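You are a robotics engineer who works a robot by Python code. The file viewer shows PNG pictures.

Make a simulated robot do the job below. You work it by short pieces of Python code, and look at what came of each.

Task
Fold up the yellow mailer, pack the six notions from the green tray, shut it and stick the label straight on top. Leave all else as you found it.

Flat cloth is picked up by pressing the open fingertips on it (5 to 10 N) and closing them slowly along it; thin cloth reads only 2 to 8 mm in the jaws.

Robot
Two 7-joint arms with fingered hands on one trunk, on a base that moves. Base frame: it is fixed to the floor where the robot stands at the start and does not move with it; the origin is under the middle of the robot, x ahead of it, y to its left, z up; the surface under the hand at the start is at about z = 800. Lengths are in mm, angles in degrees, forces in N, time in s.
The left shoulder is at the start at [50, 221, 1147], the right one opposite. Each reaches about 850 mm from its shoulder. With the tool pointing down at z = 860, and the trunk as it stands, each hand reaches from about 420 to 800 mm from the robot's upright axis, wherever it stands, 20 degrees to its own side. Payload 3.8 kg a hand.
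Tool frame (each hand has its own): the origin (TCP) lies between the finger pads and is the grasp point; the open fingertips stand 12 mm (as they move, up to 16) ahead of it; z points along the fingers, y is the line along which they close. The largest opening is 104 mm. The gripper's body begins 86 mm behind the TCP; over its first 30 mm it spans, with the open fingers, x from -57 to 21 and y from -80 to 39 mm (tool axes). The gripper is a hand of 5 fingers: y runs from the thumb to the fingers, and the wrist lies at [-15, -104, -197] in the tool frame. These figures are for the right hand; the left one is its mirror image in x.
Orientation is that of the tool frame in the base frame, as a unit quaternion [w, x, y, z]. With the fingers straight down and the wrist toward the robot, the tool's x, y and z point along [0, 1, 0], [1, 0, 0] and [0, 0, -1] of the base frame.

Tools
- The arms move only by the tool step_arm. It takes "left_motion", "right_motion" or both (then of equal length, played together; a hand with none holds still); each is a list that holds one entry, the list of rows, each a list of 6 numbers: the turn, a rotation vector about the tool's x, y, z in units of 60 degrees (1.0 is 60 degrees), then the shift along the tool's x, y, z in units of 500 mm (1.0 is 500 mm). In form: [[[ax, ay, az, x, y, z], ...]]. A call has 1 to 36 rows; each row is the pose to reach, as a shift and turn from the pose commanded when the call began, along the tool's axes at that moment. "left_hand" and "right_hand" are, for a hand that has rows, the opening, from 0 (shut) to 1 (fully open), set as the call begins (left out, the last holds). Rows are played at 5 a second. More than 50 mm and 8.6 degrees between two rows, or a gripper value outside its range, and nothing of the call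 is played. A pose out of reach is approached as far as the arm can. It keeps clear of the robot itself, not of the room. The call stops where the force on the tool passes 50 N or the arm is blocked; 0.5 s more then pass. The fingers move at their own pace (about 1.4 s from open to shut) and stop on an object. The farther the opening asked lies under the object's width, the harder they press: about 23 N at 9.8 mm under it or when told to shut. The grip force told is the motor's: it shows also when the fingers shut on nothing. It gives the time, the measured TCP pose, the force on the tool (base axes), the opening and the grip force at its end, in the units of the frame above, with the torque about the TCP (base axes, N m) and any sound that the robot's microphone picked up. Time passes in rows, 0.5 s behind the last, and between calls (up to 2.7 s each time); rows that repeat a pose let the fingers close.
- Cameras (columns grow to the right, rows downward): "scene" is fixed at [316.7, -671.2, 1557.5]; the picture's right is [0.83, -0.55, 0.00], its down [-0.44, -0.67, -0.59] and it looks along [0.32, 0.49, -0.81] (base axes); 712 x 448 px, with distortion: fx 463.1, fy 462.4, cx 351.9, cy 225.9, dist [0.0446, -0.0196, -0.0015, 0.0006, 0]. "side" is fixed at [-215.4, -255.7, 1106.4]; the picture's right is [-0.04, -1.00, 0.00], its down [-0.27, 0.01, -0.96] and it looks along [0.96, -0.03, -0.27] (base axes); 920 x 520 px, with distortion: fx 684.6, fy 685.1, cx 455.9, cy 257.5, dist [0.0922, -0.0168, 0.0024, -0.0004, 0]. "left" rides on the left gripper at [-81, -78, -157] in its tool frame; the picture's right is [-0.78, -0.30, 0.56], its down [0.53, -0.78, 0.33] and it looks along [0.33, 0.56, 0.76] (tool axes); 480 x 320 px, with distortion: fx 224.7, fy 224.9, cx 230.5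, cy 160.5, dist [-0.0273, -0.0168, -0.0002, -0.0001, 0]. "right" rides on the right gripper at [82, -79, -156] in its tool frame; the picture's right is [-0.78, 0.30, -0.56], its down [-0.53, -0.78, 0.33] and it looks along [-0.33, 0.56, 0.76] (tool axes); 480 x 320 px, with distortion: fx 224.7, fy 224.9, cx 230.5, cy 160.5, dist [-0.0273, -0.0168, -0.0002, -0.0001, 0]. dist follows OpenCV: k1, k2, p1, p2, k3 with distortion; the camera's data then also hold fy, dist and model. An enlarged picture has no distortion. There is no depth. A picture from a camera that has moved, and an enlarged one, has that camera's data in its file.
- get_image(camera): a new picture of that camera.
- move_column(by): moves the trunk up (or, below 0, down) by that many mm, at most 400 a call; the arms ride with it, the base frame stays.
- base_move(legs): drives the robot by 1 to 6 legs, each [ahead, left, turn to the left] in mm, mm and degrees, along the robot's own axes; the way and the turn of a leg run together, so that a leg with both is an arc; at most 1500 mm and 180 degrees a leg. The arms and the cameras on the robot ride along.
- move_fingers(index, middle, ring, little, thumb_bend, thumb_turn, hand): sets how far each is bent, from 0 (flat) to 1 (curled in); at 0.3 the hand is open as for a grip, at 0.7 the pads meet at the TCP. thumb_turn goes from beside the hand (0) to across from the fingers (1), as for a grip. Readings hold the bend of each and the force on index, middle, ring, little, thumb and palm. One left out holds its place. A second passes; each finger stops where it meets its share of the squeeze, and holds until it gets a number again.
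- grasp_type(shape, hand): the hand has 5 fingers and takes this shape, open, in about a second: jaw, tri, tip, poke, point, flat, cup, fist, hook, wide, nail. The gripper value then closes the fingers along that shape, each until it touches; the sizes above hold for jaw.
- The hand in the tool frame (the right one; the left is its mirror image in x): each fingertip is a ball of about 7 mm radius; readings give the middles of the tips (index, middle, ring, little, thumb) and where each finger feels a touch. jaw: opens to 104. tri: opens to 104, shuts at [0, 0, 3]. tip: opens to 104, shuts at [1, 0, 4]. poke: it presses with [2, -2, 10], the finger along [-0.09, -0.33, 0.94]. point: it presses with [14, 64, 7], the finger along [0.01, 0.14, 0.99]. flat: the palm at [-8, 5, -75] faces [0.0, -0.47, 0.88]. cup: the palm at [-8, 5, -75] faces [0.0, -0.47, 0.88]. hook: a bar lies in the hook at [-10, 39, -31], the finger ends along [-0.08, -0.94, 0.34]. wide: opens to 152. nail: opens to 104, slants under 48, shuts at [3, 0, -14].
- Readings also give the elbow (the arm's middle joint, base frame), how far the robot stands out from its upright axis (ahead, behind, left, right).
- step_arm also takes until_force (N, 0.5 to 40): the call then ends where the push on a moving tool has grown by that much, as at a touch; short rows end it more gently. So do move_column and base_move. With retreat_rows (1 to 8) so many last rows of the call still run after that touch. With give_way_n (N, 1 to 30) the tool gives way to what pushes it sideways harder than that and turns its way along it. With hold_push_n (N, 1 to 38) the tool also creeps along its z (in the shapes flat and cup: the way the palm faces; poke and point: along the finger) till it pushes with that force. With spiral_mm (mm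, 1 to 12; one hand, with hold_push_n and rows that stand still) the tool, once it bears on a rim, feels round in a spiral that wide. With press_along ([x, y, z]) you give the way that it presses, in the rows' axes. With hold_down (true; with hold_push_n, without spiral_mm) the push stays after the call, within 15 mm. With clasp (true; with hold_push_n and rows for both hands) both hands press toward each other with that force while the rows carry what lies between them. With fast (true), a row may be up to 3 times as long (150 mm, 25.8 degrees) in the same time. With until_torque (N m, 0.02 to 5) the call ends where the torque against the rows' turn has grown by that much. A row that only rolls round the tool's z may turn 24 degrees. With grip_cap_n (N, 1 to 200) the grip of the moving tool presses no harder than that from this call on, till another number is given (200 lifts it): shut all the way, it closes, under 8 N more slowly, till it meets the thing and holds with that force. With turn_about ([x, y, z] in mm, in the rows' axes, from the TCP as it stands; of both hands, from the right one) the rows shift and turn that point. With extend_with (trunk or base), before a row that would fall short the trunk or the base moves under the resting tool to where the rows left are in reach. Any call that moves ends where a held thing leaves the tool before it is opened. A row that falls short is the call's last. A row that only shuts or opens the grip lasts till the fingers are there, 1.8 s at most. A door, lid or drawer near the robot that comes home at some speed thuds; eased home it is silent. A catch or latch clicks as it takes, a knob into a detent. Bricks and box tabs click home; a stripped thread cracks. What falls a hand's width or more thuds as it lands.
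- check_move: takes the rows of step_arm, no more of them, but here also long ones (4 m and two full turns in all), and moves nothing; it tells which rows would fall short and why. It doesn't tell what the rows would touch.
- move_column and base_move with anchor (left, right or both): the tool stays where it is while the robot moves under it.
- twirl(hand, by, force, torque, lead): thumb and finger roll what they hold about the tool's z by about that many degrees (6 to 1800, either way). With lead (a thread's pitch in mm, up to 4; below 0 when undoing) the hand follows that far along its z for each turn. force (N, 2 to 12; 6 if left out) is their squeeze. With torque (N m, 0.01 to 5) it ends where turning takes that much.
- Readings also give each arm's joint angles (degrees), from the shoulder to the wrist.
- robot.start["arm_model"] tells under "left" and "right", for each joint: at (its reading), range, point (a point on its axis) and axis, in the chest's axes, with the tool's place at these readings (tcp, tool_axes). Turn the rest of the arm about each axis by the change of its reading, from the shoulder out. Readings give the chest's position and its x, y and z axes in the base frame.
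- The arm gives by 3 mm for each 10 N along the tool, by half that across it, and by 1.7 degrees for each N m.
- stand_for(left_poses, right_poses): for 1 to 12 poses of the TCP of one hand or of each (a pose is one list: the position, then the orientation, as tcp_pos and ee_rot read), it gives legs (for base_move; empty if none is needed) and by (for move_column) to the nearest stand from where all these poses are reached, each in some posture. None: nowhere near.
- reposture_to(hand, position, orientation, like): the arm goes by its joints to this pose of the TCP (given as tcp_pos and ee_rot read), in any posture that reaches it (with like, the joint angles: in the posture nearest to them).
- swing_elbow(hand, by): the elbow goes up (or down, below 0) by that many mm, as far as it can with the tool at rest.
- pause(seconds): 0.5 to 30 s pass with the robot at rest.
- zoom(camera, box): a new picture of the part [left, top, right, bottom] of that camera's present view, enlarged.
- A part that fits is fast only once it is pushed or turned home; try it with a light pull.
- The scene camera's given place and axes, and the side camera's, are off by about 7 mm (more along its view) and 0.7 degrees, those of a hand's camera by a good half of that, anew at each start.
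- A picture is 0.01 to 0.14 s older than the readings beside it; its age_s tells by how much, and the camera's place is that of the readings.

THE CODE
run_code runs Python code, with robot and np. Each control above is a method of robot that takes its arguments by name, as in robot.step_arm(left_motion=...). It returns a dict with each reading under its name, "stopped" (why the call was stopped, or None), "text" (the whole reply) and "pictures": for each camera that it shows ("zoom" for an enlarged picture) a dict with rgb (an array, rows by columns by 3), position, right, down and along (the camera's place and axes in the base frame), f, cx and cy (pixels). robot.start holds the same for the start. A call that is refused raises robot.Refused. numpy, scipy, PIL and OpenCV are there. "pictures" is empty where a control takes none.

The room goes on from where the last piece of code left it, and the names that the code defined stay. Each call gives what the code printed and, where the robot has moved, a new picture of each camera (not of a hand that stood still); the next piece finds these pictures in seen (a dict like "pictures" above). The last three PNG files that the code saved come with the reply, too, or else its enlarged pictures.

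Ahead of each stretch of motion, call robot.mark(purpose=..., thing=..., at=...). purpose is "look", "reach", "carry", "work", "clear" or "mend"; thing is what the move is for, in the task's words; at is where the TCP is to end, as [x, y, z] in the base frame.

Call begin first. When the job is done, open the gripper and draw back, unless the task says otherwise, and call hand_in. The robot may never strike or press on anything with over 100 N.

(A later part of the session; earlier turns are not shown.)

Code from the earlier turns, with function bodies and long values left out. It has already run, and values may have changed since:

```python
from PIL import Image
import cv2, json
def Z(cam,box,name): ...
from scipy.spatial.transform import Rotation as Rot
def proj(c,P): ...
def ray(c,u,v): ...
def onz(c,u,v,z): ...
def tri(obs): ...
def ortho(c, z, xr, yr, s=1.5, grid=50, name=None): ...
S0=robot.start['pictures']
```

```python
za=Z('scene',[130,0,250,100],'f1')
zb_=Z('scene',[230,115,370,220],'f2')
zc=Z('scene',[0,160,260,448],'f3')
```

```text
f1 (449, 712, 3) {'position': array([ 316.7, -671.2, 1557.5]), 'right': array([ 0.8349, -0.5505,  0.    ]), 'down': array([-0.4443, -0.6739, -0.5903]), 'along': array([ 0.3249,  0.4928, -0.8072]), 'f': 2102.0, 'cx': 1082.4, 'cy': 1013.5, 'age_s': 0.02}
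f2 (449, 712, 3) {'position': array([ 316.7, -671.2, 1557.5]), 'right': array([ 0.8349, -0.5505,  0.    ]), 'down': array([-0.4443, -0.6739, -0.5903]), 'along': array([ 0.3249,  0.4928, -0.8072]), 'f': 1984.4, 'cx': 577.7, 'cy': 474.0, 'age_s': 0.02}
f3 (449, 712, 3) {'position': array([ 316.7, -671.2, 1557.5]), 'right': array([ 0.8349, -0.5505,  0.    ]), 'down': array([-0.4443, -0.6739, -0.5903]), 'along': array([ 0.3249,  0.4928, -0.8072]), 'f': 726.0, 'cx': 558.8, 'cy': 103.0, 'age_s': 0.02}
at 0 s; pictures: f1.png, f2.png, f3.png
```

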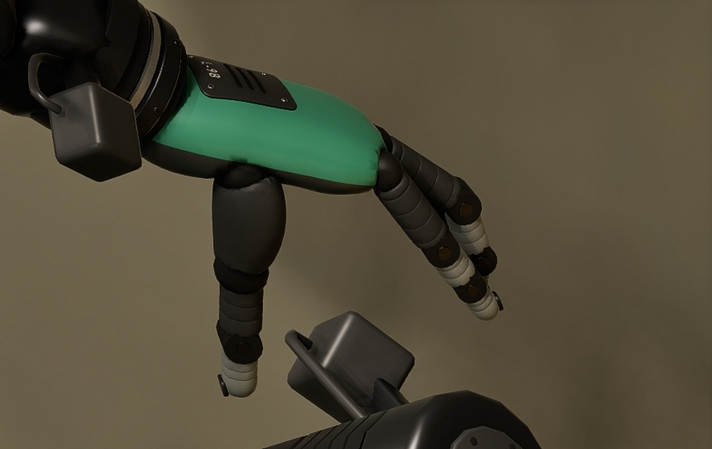

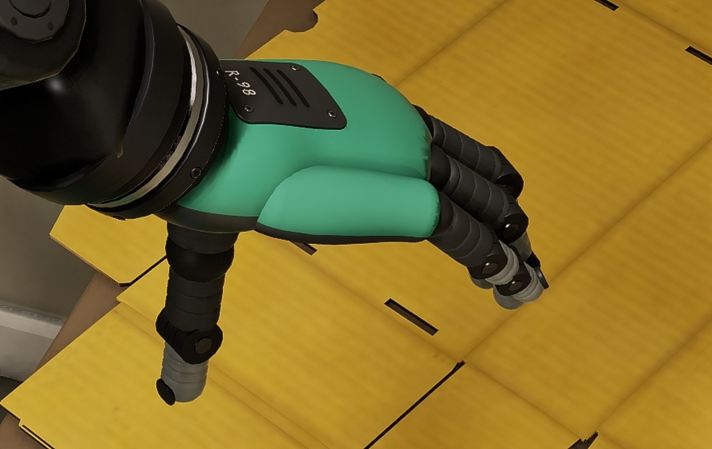

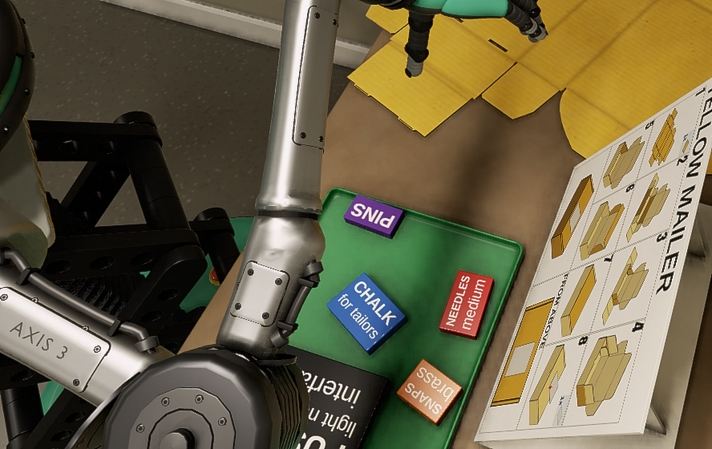

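```python
print([m for m in dir(robot) if not m.startswith('_')])
AM=robot.start['arm_model']
def q2R(q): return Rot.from_quat([q[1],q[2],q[3],q[0]]).as_matrix()
def R2q(R):
    x,y,z,w=Rot.from_matrix(R).as_quat(); return [float(w),float(x),float(y),float(z)]
def rotm(a,t):
    K=np.array([[0,-a[2],a[1]],[a[2],0,-a[0]],[-a[1],a[0],0]]); return np.eye(3)+np.sin(t)*K+(1-np.cos(t))*K@K
def fk(h,q,cp,cR):
    m=AM[h]; R=np.eye(3); p=np.zeros(3); pts=[];axs=[]
    for i in range(7):
        a=np.array(m['axis'][i]);a=a/np.linalg.norm(a); pt=np.array(m['point'][i])
        pts.append(cp+cR@(R@pt+p)); axs.append(cR@R@a)
        Ri=rotm(a,np.radians(q[i]-m['at'][i])); p=R@(pt-Ri@pt)+p; R=R@Ri
    return cp+cR@(R@np.array(m['tcp'])+p), cR@R@np.array(m['tool_axes']).T, np.array(pts), np.array(axs)
st=robot.start
cp=np.array(st['chest position']); cR=np.array(st['chest axes']).T
for h in ('left','right'):
    p,R,pts,axs=fk(h,st[h+'_joint angles'],cp,cR); print(p.round(1),R.round(2),pts.round(0),sep='\n')
zA=Z('scene',[300,50,450,145],'m1')
zB=Z('scene',[205,150,365,255],'m2')
zC=Z('scene',[400,80,570,230],'m3')
```

```text
['Refused', 'start']
[483.1 216.5 949.8]
[[-0.  1. -0.]
 [ 1.  0.  0.]
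 [ 0. -0. -1.]]
[[  51.  151. 1146.]
 [  51.  220. 1146.]
 [  80.  257. 1072.]
 [ 178.  339.  910.]
 [ 259.  310.  976.]
 [ 379.  231. 1147.]
 [ 412.  231. 1103.]]
[ 496.8 -222.7 1009.8]
[[-0.  1. -0.]
 [ 1.  0. -0.]
 [-0. -0. -1.]]
[[  51. -153. 1146.]
 [  51. -222. 1146.]
 [  86. -298. 1121.]
 [ 197. -466. 1073.]
 [ 276. -404. 1115.]
 [ 392. -238. 1207.]
 [ 425. -238. 1163.]]
m1 (449, 712, 3) {'position': array([ 316.7, -671.2, 1557.5]), 'right': array([ 0.8349, -0.5505,  0.    ]), 'down': array([-0.4443, -0.6739, -0.5903]), 'along': array([ 0.3249,  0.4928, -0.8072]), 'f': 2205.4, 'cx': 246.5, 'cy': 832.6, 'age_s': 0.02}
m2 (449, 712, 3) {'position': array([ 316.7, -671.2, 1557.5]), 'right': array([ 0.8349, -0.5505,  0.    ]), 'down': array([-0.4443, -0.6739, -0.5903]), 'along': array([ 0.3249,  0.4928, -0.8072]), 'f': 1979.9, 'cx': 640.9, 'cy': 324.3, 'age_s': 0.02}
m3 (449, 712, 3) {'position': array([ 316.7, -671.2, 1557.5]), 'right': array([ 0.8349, -0.5505,  0.    ]), 'down': array([-0.4443, -0.6739, -0.5903]), 'along': array([ 0.3249,  0.4928, -0.8072]), 'f': 1391.5, 'cx': -40.4, 'cy': 436.2, 'age_s': 0.02}
at 0 s; pictures: m1.png, m2.png, m3.png
```

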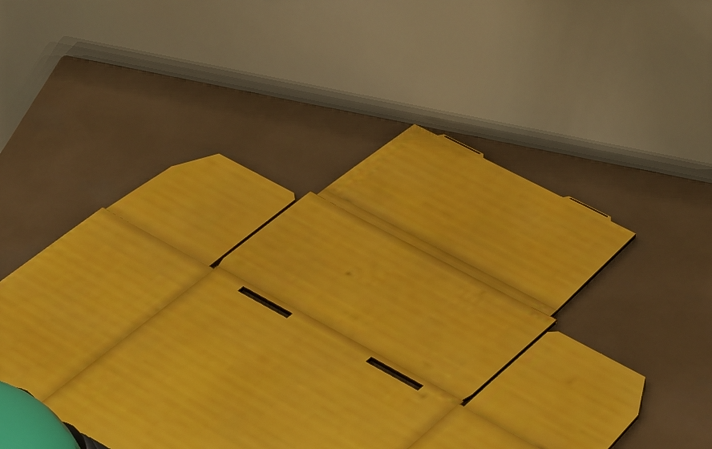

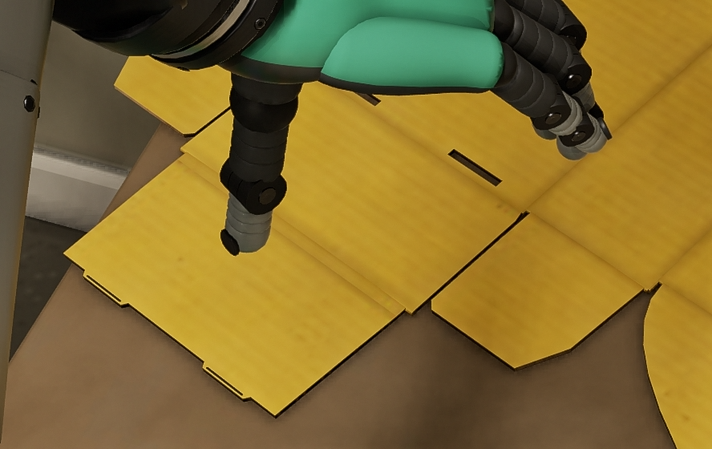

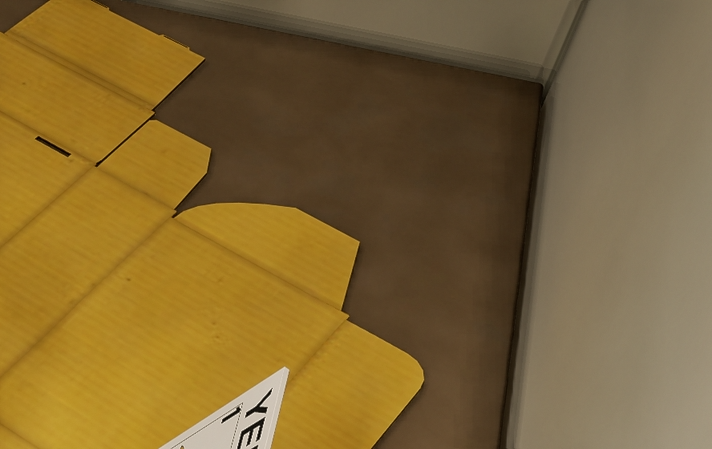

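```python
def Zq(cam,box):
    return robot.zoom(camera=cam,box=box)['pictures']['zoom']
def dark_centroid(c,P,r=20,z=802):
    s=4
    im=ortho(c,z,(P[0]-r,P[0]+r),(P[1]-r,P[1]+r),s=s,grid=0).astype(float)
    g=im[...,0]; med=np.median(g); w=np.clip(med*0.75-g,0,None); w[g==0]=0
    ii,jj=np.indices(g.shape); x=P[0]+r-(w*ii).sum()/w.sum()/s; y=P[1]+r-(w*jj).sum()/w.sum()/s
    return np.array([x,y,z])
zl1=Zq('left',[270,0,480,140]); zr1=Zq('right',[10,70,160,170]); zr2=Zq('right',[60,0,180,80])
zs1=Zq('side',[170,235,330,325]); zs2=Zq('side',[150,280,310,370])
obs=[]
for nm,cam,c,P in [('sFL','left',zl1,(804,80)),('sFR','left',zl1,(570,6)),('sBR','left',zl1,(594,-75)),
   ('sFR','right',zr1,(570,9)),('sBR','right',zr1,(595,-70)),('sFL','right',zr2,(801,82)),('sBL','right',zr2,(827,3)),
   ('sFL','scene',zA,(815,69)),('sBL','scene',zA,(839,-12)),('sBR','scene',zB,(605,-81)),
   ('sFL','side',zs1,(800,77)),('sBL','side',zs1,(825,-3)),('sFR','side',zs2,(568,3)),('sBR','side',zs2,(593,-78))]:
    p=dark_centroid(c,P); print(nm,cam,p.round(1)); obs.append((nm,cam,c,proj(c,p)))
for i,c in enumerate([zl1,zr1,zs1]): Image.fromarray(c['rgb']).save(f'h{i}.png')
```

```text
sFL left [803.9  80.9 802. ]
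sFR left [568.9   5.6 802. ]
sBR left [594.4 -75.3 802. ]
sFR right [570.1   8.1 802. ]
sBR right [595.6 -71.7 802. ]
sFL right [801.6  81.2 802. ]
sBL right [827.    1.6 802. ]
sFL scene [815.1  68.1 802. ]
sBL scene [839.4 -12.3 802. ]
sBR scene [604.9 -82.2 802. ]
sFL side [798.4  75.4 802. ]
sBL side [824.7  -4.  802. ]
sFR side [566.9   1.4 802. ]
sBR side [593.1 -78.4 802. ]
at 0 s; pictures: h0.png, h1.png, h2.png
```

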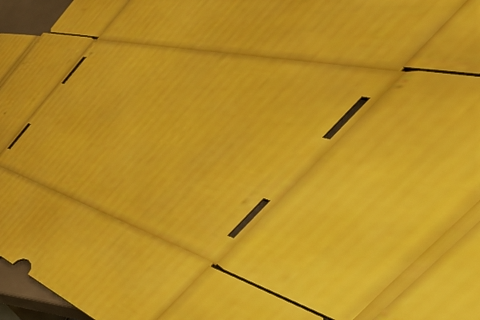

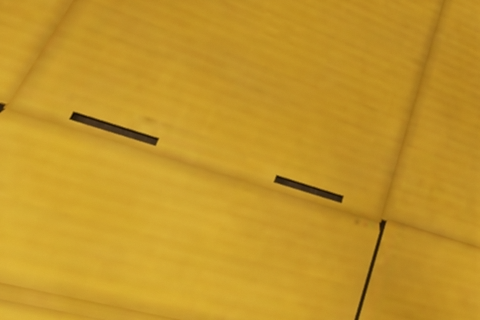

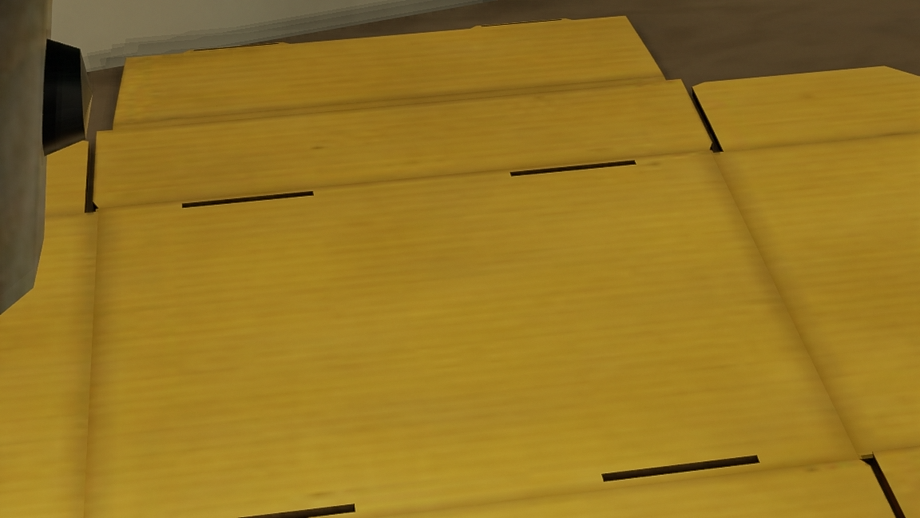

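```python
from scipy.optimize import least_squares
def mk(cam,f,cx,cy,base=None):
    b=base or S0[cam]; return dict(position=b['position'],right=b['right'],down=b['down'],along=b['along'],f=f,cx=cx,cy=cy)
e1=mk('side',3566.4,1919.0,-213.9);e2=mk('side',3235.6,1096.5,-151.3);e3=mk('side',3549.3,671.0,168.2)
sf1=mk('scene',2102.0,1082.4,1013.5);sf2=mk('scene',1984.4,577.7,474.0)
lf1=mk('left',795.1,313.1,179.5);lf2=mk('left',864.5,162.8,-268.3)
man=[('P3','scene',zB,(64,253)),('P4','scene',zB,(276,415)),('P5','scene',zB,(514,368)),('P3','side',e1,(537,468)),('P4','side',e2,(553,364)),('P5','side',e2,(748,183)),
('P6','scene',zA,(635,234)),('P6','side',zs1,(626,16)),('P7','scene',zA,(415,124)),('P7','side',zs1,(125,58)),('P8','scene',zA,(645,377)),('P8','side',zs1,(885,66)),
('P9','scene',zC,(359,241)),('P9','side',e3,(421,84)),('P10','scene',zC,(296,207)),('P10','side',e3,(260,98)),('P11','scene',zC,(348,316)),('P11','side',e3,(574,126))]
def tips(r,h):
    return np.array(r[h+'_tcp_pos'])+np.array(r[h+'_fingertips'])@q2R(r[h+'_ee_rot']).T
TL=tips(st,'left');TR=tips(st,'right')
known=[(TL[4],'scene',sf1,(240,382)),(TL[0],'scene',sf1,(485,305)),(TR[4],'scene',sf2,(188,385)),(TL[4],'left',lf2,(270,205)),(TL[0],'left',lf1,(277,150))]
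CORR={k:np.zeros(6) for k in ('scene','side','left','right')}
def cc(c,cam,corr=None):
    x=CORR[cam] if corr is None else corr
    A=np.array([c['right'],c['down'],c['along']],float).T
    A2=A@Rot.from_rotvec(np.radians(x[:3])).as_matrix()
    d=dict(c); d['position']=np.asarray(c['position'])+A@x[3:]; d['right'],d['down'],d['along']=A2.T
    return d
allobs=obs+man
names=sorted(set(o[0] for o in allobs)); cams=list(CORR)
x0=[onz(c,*uv,803)[:2] for n in names for (nn,cam,c,uv) in [next(o for o in allobs if o[0]==n)]]
x0=np.concatenate([np.zeros(24),[803],np.ravel(x0)])
def res(x):
    r=[];C={k:x[6*i:6*i+6] for i,k in enumerate(cams)}
    for k in cams:
        s=1 if k in('scene','side') else .55
        r+=list(C[k]/(s*np.array([.45,.45,.45,4,4,6])))
    r.append((x[24]-803)/3)
    for n,cam,c,uv in allobs:
        i=names.index(n);P=np.array([*x[25+2*i:27+2*i],x[24]]);c2=cc(c,cam,C[cam])
        d=np.linalg.norm(P-c2['position']); r+=list((proj(c2,P)-uv)/c['f']*d/0.5)
    for P,cam,c,uv in known:
        c2=cc(c,cam,C[cam]);d=np.linalg.norm(P-c2['position']); r+=list((proj(c2,P)-uv)/c['f']*d/1.5)
    return np.array(r)
sol=least_squares(res,x0); x=sol.x
for i,k in enumerate(cams): CORR[k]=x[6*i:6*i+6]; print(k,CORR[k].round(2))
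print('zb',x[24],np.abs(sol.fun).max(),sol.fun[-10:].round(1))
PT={n:x[25+2*i:27+2*i] for i,n in enumerate(names)}
for n in names: print(n,PT[n].round(1))
ctr=np.mean([PT[k] for k in('sFL','sFR','sBL','sBR')],0); ey=(PT['sFL']+PT['sBL']-PT['sFR']-PT['sBR'])/2; print(ctr,np.linalg.norm(ey),np.degrees(np.arctan2(ey[1],ey[0]))-90)
ZB=x[24]
```

```text
scene [ 0.15 -0.42 -0.77 -2.31  0.67  4.23]
side [ 0.05  0.12  0.15 -4.3   0.62  3.4 ]
left [ 0.14  0.06  0.1   2.33 -3.54  5.23]
right [0.1  0.18 0.02 2.78 1.76 0.93]
zb 801.408751961165 1.702645982505481 [ 0.5 -0.1  0.   1.2 -0.4 -0.2  0.3 -0.5 -0.  -0.7]
P10 [ 948.3 -157.3]
P11 [ 907.1 -262.2]
P3 [402.  -16.8]
P4 [ 446.4 -156.6]
P5 [ 551.3 -192.5]
P6 [999.5  18.4]
P7 [955.6 158.7]
P8 [934.5 -71.4]
P9 [ 964.4 -210.6]
sBL [830.3  -1.8]
sBR [597.  -75.7]
sFL [804.7  78.1]
sFR [571.8   4.4]
[700.92900316   1.22521647] 244.47309737415483 -72.42712956921763
at 0 s; pictures: none, as the robot has not moved
```

```python
def Rz(a): a=np.radians(a); return np.array([[np.cos(a),-np.sin(a),0],[np.sin(a),np.cos(a),0],[0,0,1]])
def Ry(a): a=np.radians(a); return np.array([[np.cos(a),0,np.sin(a)],[0,1,0],[-np.sin(a),0,np.cos(a)]])
def Rx(a): a=np.radians(a); return np.array([[1,0,0],[0,np.cos(a),-np.sin(a)],[0,np.sin(a),np.cos(a)]])
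class Fr:
    def __init__(s,o,yaw): s.o=np.array(o,float); s.yaw=yaw; s.R=Rz(yaw)
    def w(s,p): return np.asarray(p,float)@s.R.T+s.o
    def l(s,p): return (np.asarray(p,float)-s.o)@s.R
def incam(c,F):
    d=dict(c); d['position']=F.l(c['position'])
    for k in('right','down','along'): d[k]=np.asarray(c[k])@F.R
    return d
B=Fr([*ctr,ZB],-72.43)
zz=Zq('scene',[200,60,520,290])
ortho(incam(cc(zz,'scene'),B),0,(-180,410),(-320,320),s=2,grid=20,name='ob')
for n in names: print(n,B.l([*PT[n],ZB]).round(1))
zt=Zq('side',[100,330,430,520])
zs_=cc(zt,'side')
Image.fromarray(zt['rgb']).save('t1.png'); print({a:b for a,b in zt.items() if a in('f','cx','cy')})
print('m1 corner',onz(cc(zA,'scene'),64,56,ZB-3),onz(cc(zA,'scene'),712,184,ZB-3),'back',onz(cc(zC,'scene'),541,84,ZB-3),onz(cc(zC,'scene'),498,449,ZB-3))
print('edge',onz(cc(zA,'scene'),0,155,ZB-3),onz(cc(zB,'scene'),10,362,ZB-3),onz(cc(zB,'scene'),160,122,ZB-3))
```

```text
P10 [225.8 188.    0. ]
P11 [313.4 117.    0. ]
P3 [ -73.  -290.5    0. ]
P4 [  73.7 -290.3    0. ]
P5 [ 139.5 -201.1    0. ]
P6 [ 73.7 289.9   0. ]
P7 [-73.2 290.4   0. ]
P8 [139.8 200.7   0. ]
P9 [281.4 187.2   0. ]
sBL [ 41.9 122.4   0. ]
sBR [  42.  -122.3    0. ]
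sFL [-41.9 122.1   0. ]
sFR [ -42.  -122.2    0. ]
{'f': 1884.9, 'cx': 973.2, 'cy': -193.7}
m1 corner [824.59203384 321.08707316 798.40875196] [1063.8124175    31.76048333  798.40875196] back [1217.14859359 -154.1149981   798.40875196] [ 914.31353238 -403.47108617  798.40875196]
edge [749.75744504 260.77732498 798.40875196] [355.55651273 -61.46249825 798.40875196] [477.1603513   39.30388315 798.40875196]
at 0 s; pictures: ob.png, t1.png
```

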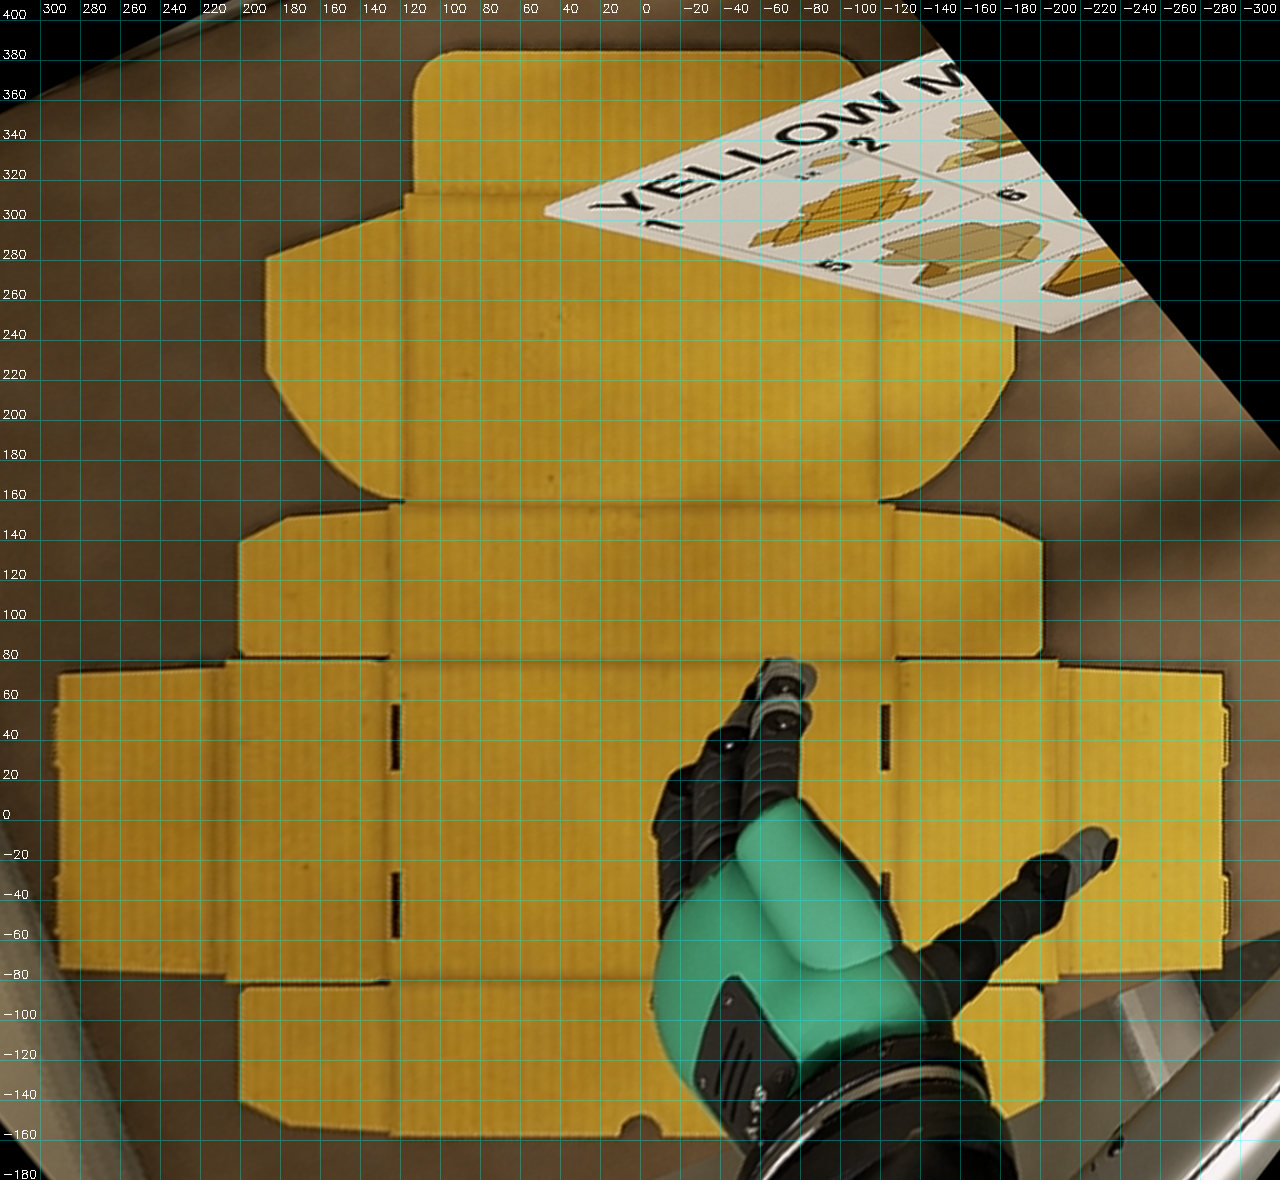

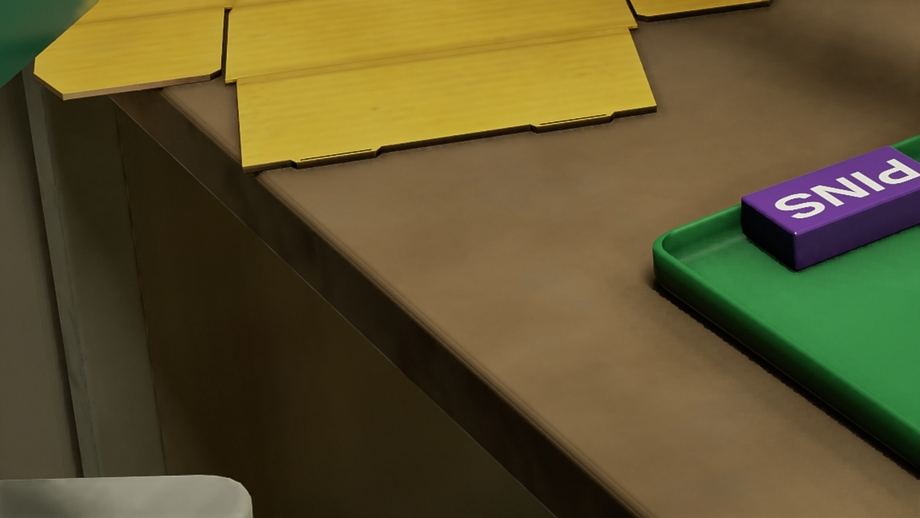

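```python
T=Fr([824.6,321.1,ZB-3],-50.7)
print('blank in T',T.l(B.o),B.yaw-T.yaw,'robot',T.l([0.7,-1,0]))
RL=q2R(st['left_ee_rot']);pL=np.array(st['left_tcp_pos'])
def ontool(c,u,v,xp,p,R):
    o,d=ray(c,u,v);o=(o-p)@R;d=d@R;return (o+d*(xp-o[0])/d[0]).round(0)
c=cc(sf1,'scene')
for n,uv,xp in [('iMCP',(388,165),-10),('iPIP',(443,250),-8),('iDIP',(474,286),-7),('itip',(485,305),-6.5),('mPIP',(463,205),10),('mDIP',(483,260),10),('tb',(247,180),0),('tMCP',(243,272),0),('tIP',(241,345),0),('ttip',(240,382),0),('back top',(330,90),10),('back top2',(200,55),10),('palm',(330,192),-10),('palm2',(180,175),-10),('cam',(100,132),-81),('nail',(224,385),0)]:
    print(n,ontool(c,*uv,xp,pL,RL))
sc=cc(S0['scene'],'scene');sd=cc(S0['side'],'side')
print('card BL',T.l(tri([(sc,361.5,266),(sd,468,318)])[0]),'BR',T.l(tri([(sc,298,442.5),(sd,714,415)])[0]))
zc3=cc(zC,'scene'); 
# card top-left: on the plane v = that of its left edge
o,d=ray(zc3,288,368);o=T.l(o);d=d@T.R; vcard=T.l(onz(sd,468,318,ZB))[1]; print('card TL',o+d*(vcard-o[1])/d[1])
print('card foot back-left',T.l(onz(sc,458,294,ZB)))
print('tray',T.l(onz(sc,207,281,ZB+12)),T.l(onz(sc,329,316,ZB+12)),T.l(onz(sd,864,483,ZB+12)))
print('disp', T.l(onz(sd,823,404,ZB-3)))
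```

```text
blank in T [ 169.20112567 -298.30415965    3.        ] -21.730000000000004 robot [-272.5885694  -841.57892787 -798.40875196]
iMCP [-10.  32. -81.]
iPIP [ -8.  46. -33.]
iDIP [ -7.  56. -10.]
itip [-6. 59.  2.]
mPIP [ 10.  65. -40.]
mDIP [ 10.  68. -10.]
tb [  0. -26. -88.]
tMCP [  0. -41. -48.]
tIP [  0. -53. -15.]
ttip [  0. -59.   2.]
back top [  10.   21. -109.]
back top2 [  10.  -26. -139.]
palm [-10.   4. -78.]
palm2 [ -10.  -53. -105.]
cam [ -81.  -84. -170.]
nail [  0. -66.   1.]
card BL [ 320.31787767 -581.36448743    5.29124804] BR [ 321.67286683 -901.79010127    5.59124804]
card TL [ 462.18759977 -579.47054001  247.80805741]
card foot back-left [ 503.20731785 -580.22626541    3.        ]
tray [  63.98947981 -703.60339655   15.        ] [ 297.95931148 -699.78151269   15.        ] [  295.07610586 -1026.16708899    15.        ]
disp [ 426.89552836 -949.69485125    0.        ]
at 0 s; pictures: none, as the robot has not moved
```

```python
R0=np.array([[0,1,0],[1,0,0],[0,0,-1.]])
def tool(yaw=0,pitch=0,roll=0,F=None):
    # yaw: about vertical (left +); pitch>0 raises the fingers (wrist sinks); roll about the forward axis
    F=F or T
    return F.R@Rz(yaw)@Ry(-pitch)@Rx(roll)@R0
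def ik(h,p,R,q0,cp,cR,n=60,qref=None):
    q=np.array(q0,float);lim=np.array(AM[h]['range'])
    for it in range(n):
        pp,RR,pts,axs=fk(h,q,cp,cR)
        e=np.r_[(p-pp)/300,Rot.from_matrix(R@RR.T).as_rotvec()]
        J=np.r_[np.cross(axs,pp-pts).T/300,axs.T]
        Ji=J.T@np.linalg.inv(J@J.T+1e-3*np.eye(6)); dq=Ji@e
        if qref is not None and it<n-10: dq+=(np.eye(7)-Ji@J)@np.radians(np.array(qref)-q)*0.3
        elif np.linalg.norm(e)<1e-4: break
        q=np.clip(q+np.degrees(np.clip(dq,-.3,.3)),lim[:,0],lim[:,1])
    pp,RR,pts,axs=fk(h,q,cp,cR)
    return q,np.linalg.norm(p-pp)+5*np.degrees(np.linalg.norm(Rot.from_matrix(R@RR.T).as_rotvec())),pts
def chest(u,v,hd,dz):
    F=Fr([*T.w([u,v,0])[:2],0],T.yaw+hd); return F.w([10.6,0,1151.5+dz]),F.R@np.array(st['chest axes']).T
def at(pt,off,R): return T.w(pt)-R@np.array(off,float)
FT_R=[10,108,-35];FT_L=[-10,108,-35]
keys=[('left','drag0',[173,-247,12],[0,0,0],tool(-22)),('left','hold',[30,-322,12],[0,0,0],tool(0)),('left','tilt',[30,-322,18],[0,0,0],tool(0,10)),
('right','lid0',[245,-472,10],FT_R,tool(70,5)),('right','lid1',[70,-472,110],FT_R,tool(70,5)),
('right','front0',[-100,-440,-15],FT_R,tool(45,15)),('right','front1',[-70,-440,60],FT_R,tool(45,10)),
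('right','side0',[-15,-570,-12],FT_R,tool(30,20)),('right','lock',[45,-495,50],[0,0,0],tool(90)),
('left','side0',[-15,-175,-12],FT_L,tool(0,20)),('left','lock',[45,-250,50],[0,0,0],tool(-90))]
QN=[30,25,-8,100,20,-70,20]
for stand in [(-400,-560,10,80),(-420,-560,10,130),(-400,-580,0,130)]:
    cp_,cR_=chest(*stand);print(stand)
    for h,n,pt,off,R in keys:
        qn=np.array(QN)*(1 if h=='left' else np.array([1,1,1,1,1,1,1]))
        q,e,pts=ik(h,at(pt,off,R),R,qn,cp_,cR_,qref=qn)
        print(' ',h,n,q.round(0),round(e,1),'elb',T.l(pts[3]).round(0),'wr',T.l(pts[5]).round(0))
```

```text
(-400, -560, 10, 80)
  left drag0 [ 38.  20. -17.  72.  41. -62. -26.] 0.0 elb [-247. -214.  200.] wr [  82. -194.  209.]
  left hold [  8.  26. -21. 115.  13. -68.  20.] 0.0 elb [-386. -210.  161.] wr [ -74. -307.  209.]
  left tilt [ -0.  26. -18. 119.   6. -56.  22.] 0.0 elb [-422. -216.  161.] wr [-107. -307.  194.]
  right lid0 [ 42.   9. -14.  54.  52. -64. -64.] 0.0 elb [-124. -774.  203.] wr [ 191. -693.  153.]
  right lid1 [ 16.  32. -23. 116.  53. -69. -27.] 0.0 elb [-227. -902.  181.] wr [  16. -693.  253.]
  right front0 [-30.  20. -35. 118. -20. -25.  15.] 0.0 elb [-449. -878.  192.] wr [-257. -632.   87.]
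  right front1 [-16.  32. -44. 134. -13. -51.  23.] 0.0 elb [-373. -917.  182.] wr [-220. -626.  183.]
  right side0 [-37.  16. -15. 117.  -5. -13.   6.] 0.0 elb [-477. -874.  209.] wr [-223. -719.   68.]
  right lock [ 30.  18. -33.  99.  53. -80. -42.] 0.0 elb [-173. -820.  174.] wr [  60. -599.  247.]
  left side0 [-34.  42.   1. 106.  20.  -4.  17.] 0.0 elb [-545. -161.  249.] wr [-270. -150.   68.]
  left lock [  36.   26.  -11.   78.   66. -102.  -87.] 0.0 elb [-264. -188.  206.] wr [  60. -146.  247.]
(-420, -560, 10, 130)
  left drag0 [ 42.  15. -16.  55.  41. -54. -35.] 0.0 elb [-241. -237.  257.] wr [  82. -194.  209.]
  left hold [ 10.  23. -23. 104.  11. -60.  19.] 0.0 elb [-393. -225.  205.] wr [ -74. -307.  209.]
  left tilt [  2.  23. -20. 108.   4. -48.  20.] 0.0 elb [-427. -230.  203.] wr [-107. -307.  194.]
  right lid0 [ 56.   2.  -2.  20.  49. -55. -84.] 0.0 elb [ -98. -736.  304.] wr [ 191. -693.  153.]
  right lid1 [ 16.  29. -24. 106.  53. -64. -34.] 0.0 elb [-247. -888.  223.] wr [  16. -693.  253.]
  right front0 [-25.  16. -33. 106. -13. -18.   8.] 0.0 elb [-455. -856.  226.] wr [-257. -632.   87.]
  right front1 [-15.  28. -41. 124. -10. -43.  19.] 0.0 elb [-395. -901.  223.] wr [-220. -626.  183.]
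  right side0 [-29.  15. -16. 105.  -2.  -8.   4.] 0.0 elb [-468. -863.  235.] wr [-223. -719.   68.]
  right lock [ 30.  15. -32.  89.  52. -75. -51.] 0.0 elb [-196. -805.  220.] wr [  60. -599.  247.]
  left side0 [-23.  40.  -8.  93.  17.   0.  17.] 0.0 elb [-531. -167.  268.] wr [-270. -150.   68.]
  left lock [ 39.  21. -13.  65.  62. -97. -95.] 0.0 elb [-264. -206.  257.] wr [  60. -146.  247.]
(-400, -580, 0, 130)
  left drag0 [ 26.  29.  -7.  73.  47. -56. -30.] 0.0 elb [-245. -220.  241.] wr [  82. -194.  209.]
  left hold [ -8.  29.  -7. 114.  13. -57.  21.] 0.0 elb [-392. -222.  222.] wr [ -74. -307.  209.]
  left tilt [-15.  25.  -4. 117.   7. -45.  20.] 0.0 elb [-428. -238.  222.] wr [-107. -307.  194.]
  right lid0 [ 70. -11.  -3.   2.  49. -43. -92.] 107.8 elb [ -84. -742.  370.] wr [ 193. -678.  202.]
  right lid1 [ 24.  19. -35. 100.  48. -66. -35.] 0.0 elb [-251. -881.  213.] wr [  16. -693.  253.]
  right front0 [-18.  16. -44. 102. -14. -21.   8.] 0.0 elb [-458. -861.  212.] wr [-257. -632.   87.]
  right front1 [ -8.  23. -52. 119.  -9. -45.  15.] 0.0 elb [-407. -896.  206.] wr [-220. -626.  183.]
  right side0 [-23.  16. -26. 102.  -5. -11.   4.] 0.0 elb [-474. -869.  220.] wr [-223. -719.   68.]
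  right lock [ 34.   3. -40.  81.  48. -75. -53.] 0.0 elb [-201. -798.  225.] wr [  60. -599.  247.]
  left side0 [-40.  36.   6.  94.  16.   8.  21.] 0.0 elb [-503. -184.  298.] wr [-270. -150.   68.]
  left lock [ -66.  125.   30.   80.  164.  -48. -117.] 78.2 elb [-172. -127.  502.] wr [  77. -146.  287.]
at 0 s; pictures: none, as the robot has not moved
```

```python
from scipy.spatial.transform import Slerp
from scipy.interpolate import PchipInterpolator
last=dict(robot.start)
def upd(r,show=True,hands=('left','right')):
    for k,v in r.items():
        if k!='pictures': last[k]=v
    if show:
        print('t',r.get('clock'),'stopped:',r.get('stopped'),{k:v for k,v in r.items() if 'sound' in k.lower() or 'heard' in k.lower()})
        for h in hands:
            if h+'_tcp_pos' in r:
                print(' ',h,'T',T.l(r[h+'_tcp_pos']).round(1),'F',(np.array(r[h+'_ft_force'])@T.R).round(1),'w',r[h+'_gripper_width'],'ff',r[h+'_finger forces'],'q',np.round(r[h+'_joint angles']).astype(int).tolist(),'elb',T.l(r[h+'_elbow']).round(0))
    return r
def pose(h): return np.array(last[h+'_tcp_pos'],float),q2R(last[h+'_ee_rot'])
def leg_to(u,v,hd):
    x,y,th=last['robot x, y, heading']; tgt=T.w([u,v,0]); d=Rz(-th)@np.array([tgt[0]-x,tgt[1]-y,0]); dth=T.yaw+hd-th
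    s=1 if abs(dth)<1e-3 else np.radians(dth/2)/np.sin(np.radians(dth/2)); a=Rz(-dth/2)@d*s
    return [float(a[0]),float(a[1]),float(dth)]
def mark(purpose,thing,p): robot.mark(purpose=purpose,thing=thing,at=[float(round(x,1)) for x in p])
leg=leg_to(-400,-560,10);print(leg)
mark('reach','yellow mailer',T.w([40,-262,230]))
r=upd(robot.base_move(legs=[leg]));print(r['text'])
if not r['stopped']:
    r=upd(robot.move_column(by=80));print(r['text'])
print(T.l([*last['robot x, y, heading'][:2],0]))
```

```text
[33.015915513255855, 313.9272451835602, -40.7]
t 2.7 stopped: None {}
  left T [  34.4 -258.1  152.4] F [-0.9 -0.5  0.7] w 103.7 ff [0.1, 0.1, 0.0, 0.0, 0.1, 0.0] q [30, 25, -8, 128, 23, -107, 22] elb [-289. -191.  112.]
  right T [ 126.1 -688.4  211.6] F [0.4 0.5 0.7] w 103.1 ff [0.1, 0.0, 0.0, 0.0, 0.0, 0.1] q [64, 60, -40, 123, -124, 91, -132] elb [-130. -980.  278.]
clock: 2.7
left_tcp_pos: [646.7, 131.0, 950.8]
left_ee_rot: [0.0, 0.908, 0.42, 0.0]
left_ft_force: [-1.0, 0.4, 0.7]
left_wrist_torque: [-0.01, -0.02, -0.01]
left_gripper_width: 103.7
left_grasp_force: 0.1
left_shape: jaw
left_bend: [0.3, 0.3, 0.3, 0.3, 0.3, 0.97]
left_finger forces: [0.1, 0.1, 0.0, 0.0, 0.1, 0.0]
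left_fingertips: [[-6.5, 58.5, 3.7], [10.9, 58.6, 3.7], [28.4, 59.9, -0.6], [43.0, 57.1, -18.7], [-0.9, -58.3, 1.9]]
left_joint angles: [30.1, 24.9, -7.7, 127.6, 22.7, -106.8, 21.6]
left_elbow: [493.4, 423.7, 910.4]
right_tcp_pos: [371.7, -212.5, 1010.0]
right_ee_rot: [0.0, 0.908, 0.419, 0.0]
right_ft_force: [0.7, 0.0, 0.7]
right_wrist_torque: [-0.05, -0.01, -0.01]
right_gripper_width: 103.1
right_grasp_force: 0.0
right_shape: jaw
right_bend: [0.3, 0.3, 0.3, 0.3, 0.3, 0.97]
right_finger forces: [0.1, 0.0, 0.0, 0.0, 0.0, 0.1]
right_fingertips: [[5.2, 57.8, 3.3], [-10.8, 58.9, 4.1], [-27.9, 58.9, -0.4], [-42.7, 57.0, -19.5], [0.1, -59.0, 2.4]]
right_joint angles: [63.5, 60.2, -40.2, 123.3, -123.7, 90.9, -131.9]
right_elbow: [-15.9, -199.4, 1076.5]
trunk travel left (down, up): [-225.0, 231.0]
robot x, y, heading: [137.8, 279.6, -40.3]
stands out: [573.0, 345.0, 410.0, 542.0]
chest position: [146.4, 271.6, 1151.6]
chest axes: [[0.7542, -0.6413, -0.1411], [0.6478, 0.7619, -0.0006], [0.1079, -0.0909, 0.99]]
t 4.2 stopped: None {}
  left T [  33.7 -259.4  230.6] F [-0.3  0.3  0.8] w 103.7 ff [0.0, 0.0, 0.0, 0.0, 0.0, 0.1] q [28, 26, -10, 122, 23, -104, 22] elb [-302. -192.  206.]
  right T [ 125.5 -687.9  291.1] F [-1.1  0.1  0.5] w 103.1 ff [0.0, 0.1, 0.0, 0.1, 0.0, 0.0] q [67, 60, -50, 118, -122, 86, -132] elb [-141. -982.  380.]
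clock: 4.2
left_tcp_pos: [645.2, 130.7, 1029.0]
left_ee_rot: [-0.001, 0.907, 0.42, -0.001]
left_ft_force: [0.0, 0.4, 0.8]
left_wrist_torque: [0.0, -0.03, -0.01]
left_gripper_width: 103.7
left_grasp_force: 0.1
left_shape: jaw
left_bend: [0.3, 0.3, 0.3, 0.3, 0.3, 0.97]
left_finger forces: [0.0, 0.0, 0.0, 0.0, 0.0, 0.1]
left_fingertips: [[-6.5, 58.5, 3.7], [10.9, 58.6, 3.7], [28.4, 59.9, -0.6], [43.0, 57.1, -18.7], [-0.9, -58.3, 1.9]]
left_joint angles: [28.2, 25.6, -9.8, 122.5, 23.1, -103.8, 21.8]
left_elbow: [485.1, 433.0, 1004.0]
right_tcp_pos: [371.8, -211.7, 1089.5]
right_ee_rot: [-0.003, 0.907, 0.42, -0.002]
right_ft_force: [-0.6, 0.9, 0.5]
right_wrist_torque: [0.02, 0.01, 0.0]
right_gripper_width: 103.1
right_grasp_force: 0.1
right_shape: jaw
right_bend: [0.3, 0.3, 0.3, 0.3, 0.3, 0.97]
right_finger forces: [0.0, 0.1, 0.0, 0.1, 0.0, 0.0]
right_fingertips: [[5.2, 57.8, 3.3], [-10.8, 58.9, 4.1], [-27.9, 58.9, -0.4], [-42.7, 57.0, -19.5], [0.1, -59.0, 2.4]]
right_joint angles: [66.8, 60.4, -50.0, 118.3, -122.5, 86.5, -131.8]
right_elbow: [-25.1, -191.6, 1178.2]
trunk travel left (down, up): [-305.0, 151.0]
robot x, y, heading: [137.6, 279.5, -40.3]
stands out: [574.0, 345.0, 413.0, 541.0]
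chest position: [127.3, 285.0, 1234.0]
chest axes: [[0.7605, -0.6463, -0.0622], [0.6476, 0.762, 0.0001], [0.0474, -0.0403, 0.9981]]
[-402.94090677 -557.97686838 -798.40875196]
at 4 s; pictures: scene, right, left, side
```

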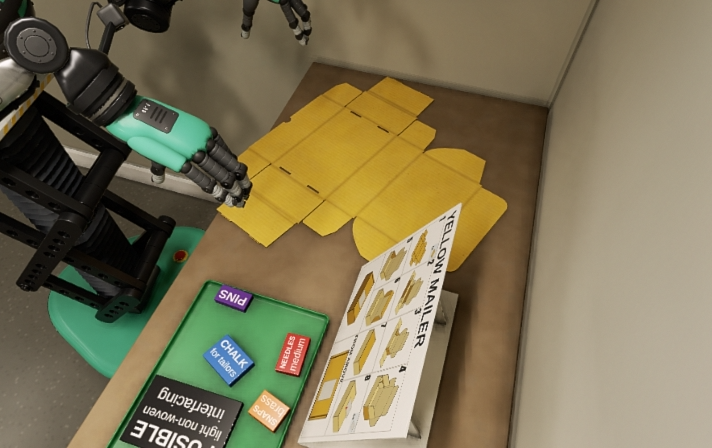

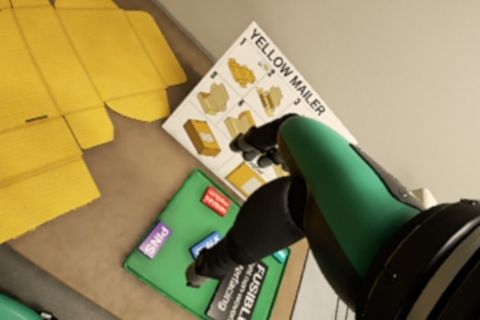

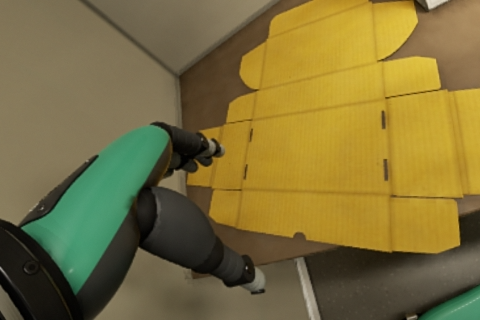

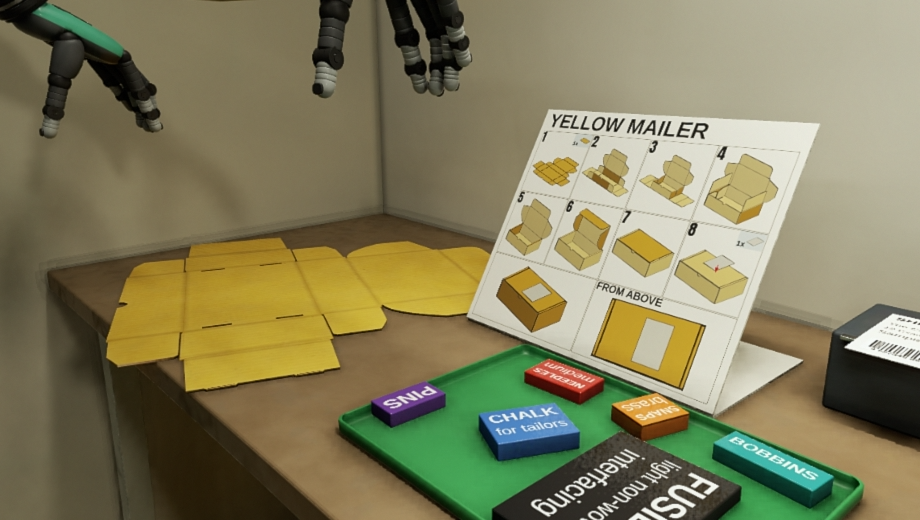

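```python
def overlay(c,pts=(),lines=(),name=None,col=(255,0,0)):
    im=np.ascontiguousarray(c['rgb']).copy()
    for L in lines:
        uv=proj(c,np.asarray(L)); 
        if np.abs(uv).max()<2e4: cv2.polylines(im,[(uv*16).astype(np.int32)],False,(0,0,255),1,cv2.LINE_AA,4)
    for P in pts:
        uv=proj(c,P); rr=7*c['f']/np.linalg.norm(P-c['position'])
        if np.abs(uv).max()<2e4: cv2.circle(im,tuple((uv*16).astype(int)),int(rr*16),col,1,cv2.LINE_AA,4)
    if name: Image.fromarray(im).save(name+'.png')
    return im
zl=Zq('left',[230,80,420,210])
for n in('sFL','sFR','sBL','sBR'):
    print(n,(dark_centroid(cc(zl,'left'),PT[n],z=ZB)[:2]-PT[n]).round(1))
a1=Zq('side',[10,50,190,150]);a2=Zq('side',[290,10,490,115]);a3=Zq('scene',[140,140,270,220])
tp=list(tips(last,'left'))+list(tips(last,'right'))
overlay(cc(a1,'side'),tp,name='a1');overlay(cc(a2,'side'),tp,name='a2');overlay(cc(a3,'scene'),tp,name='a3')
```

```text
sFL [-0.7 -2.7]
sFR [ 1.1 -1.8]
sBL [-1.4 -2.5]
sBR [ 0.7 -1.1]
at 4 s; pictures: a1.png, a2.png, a3.png
```

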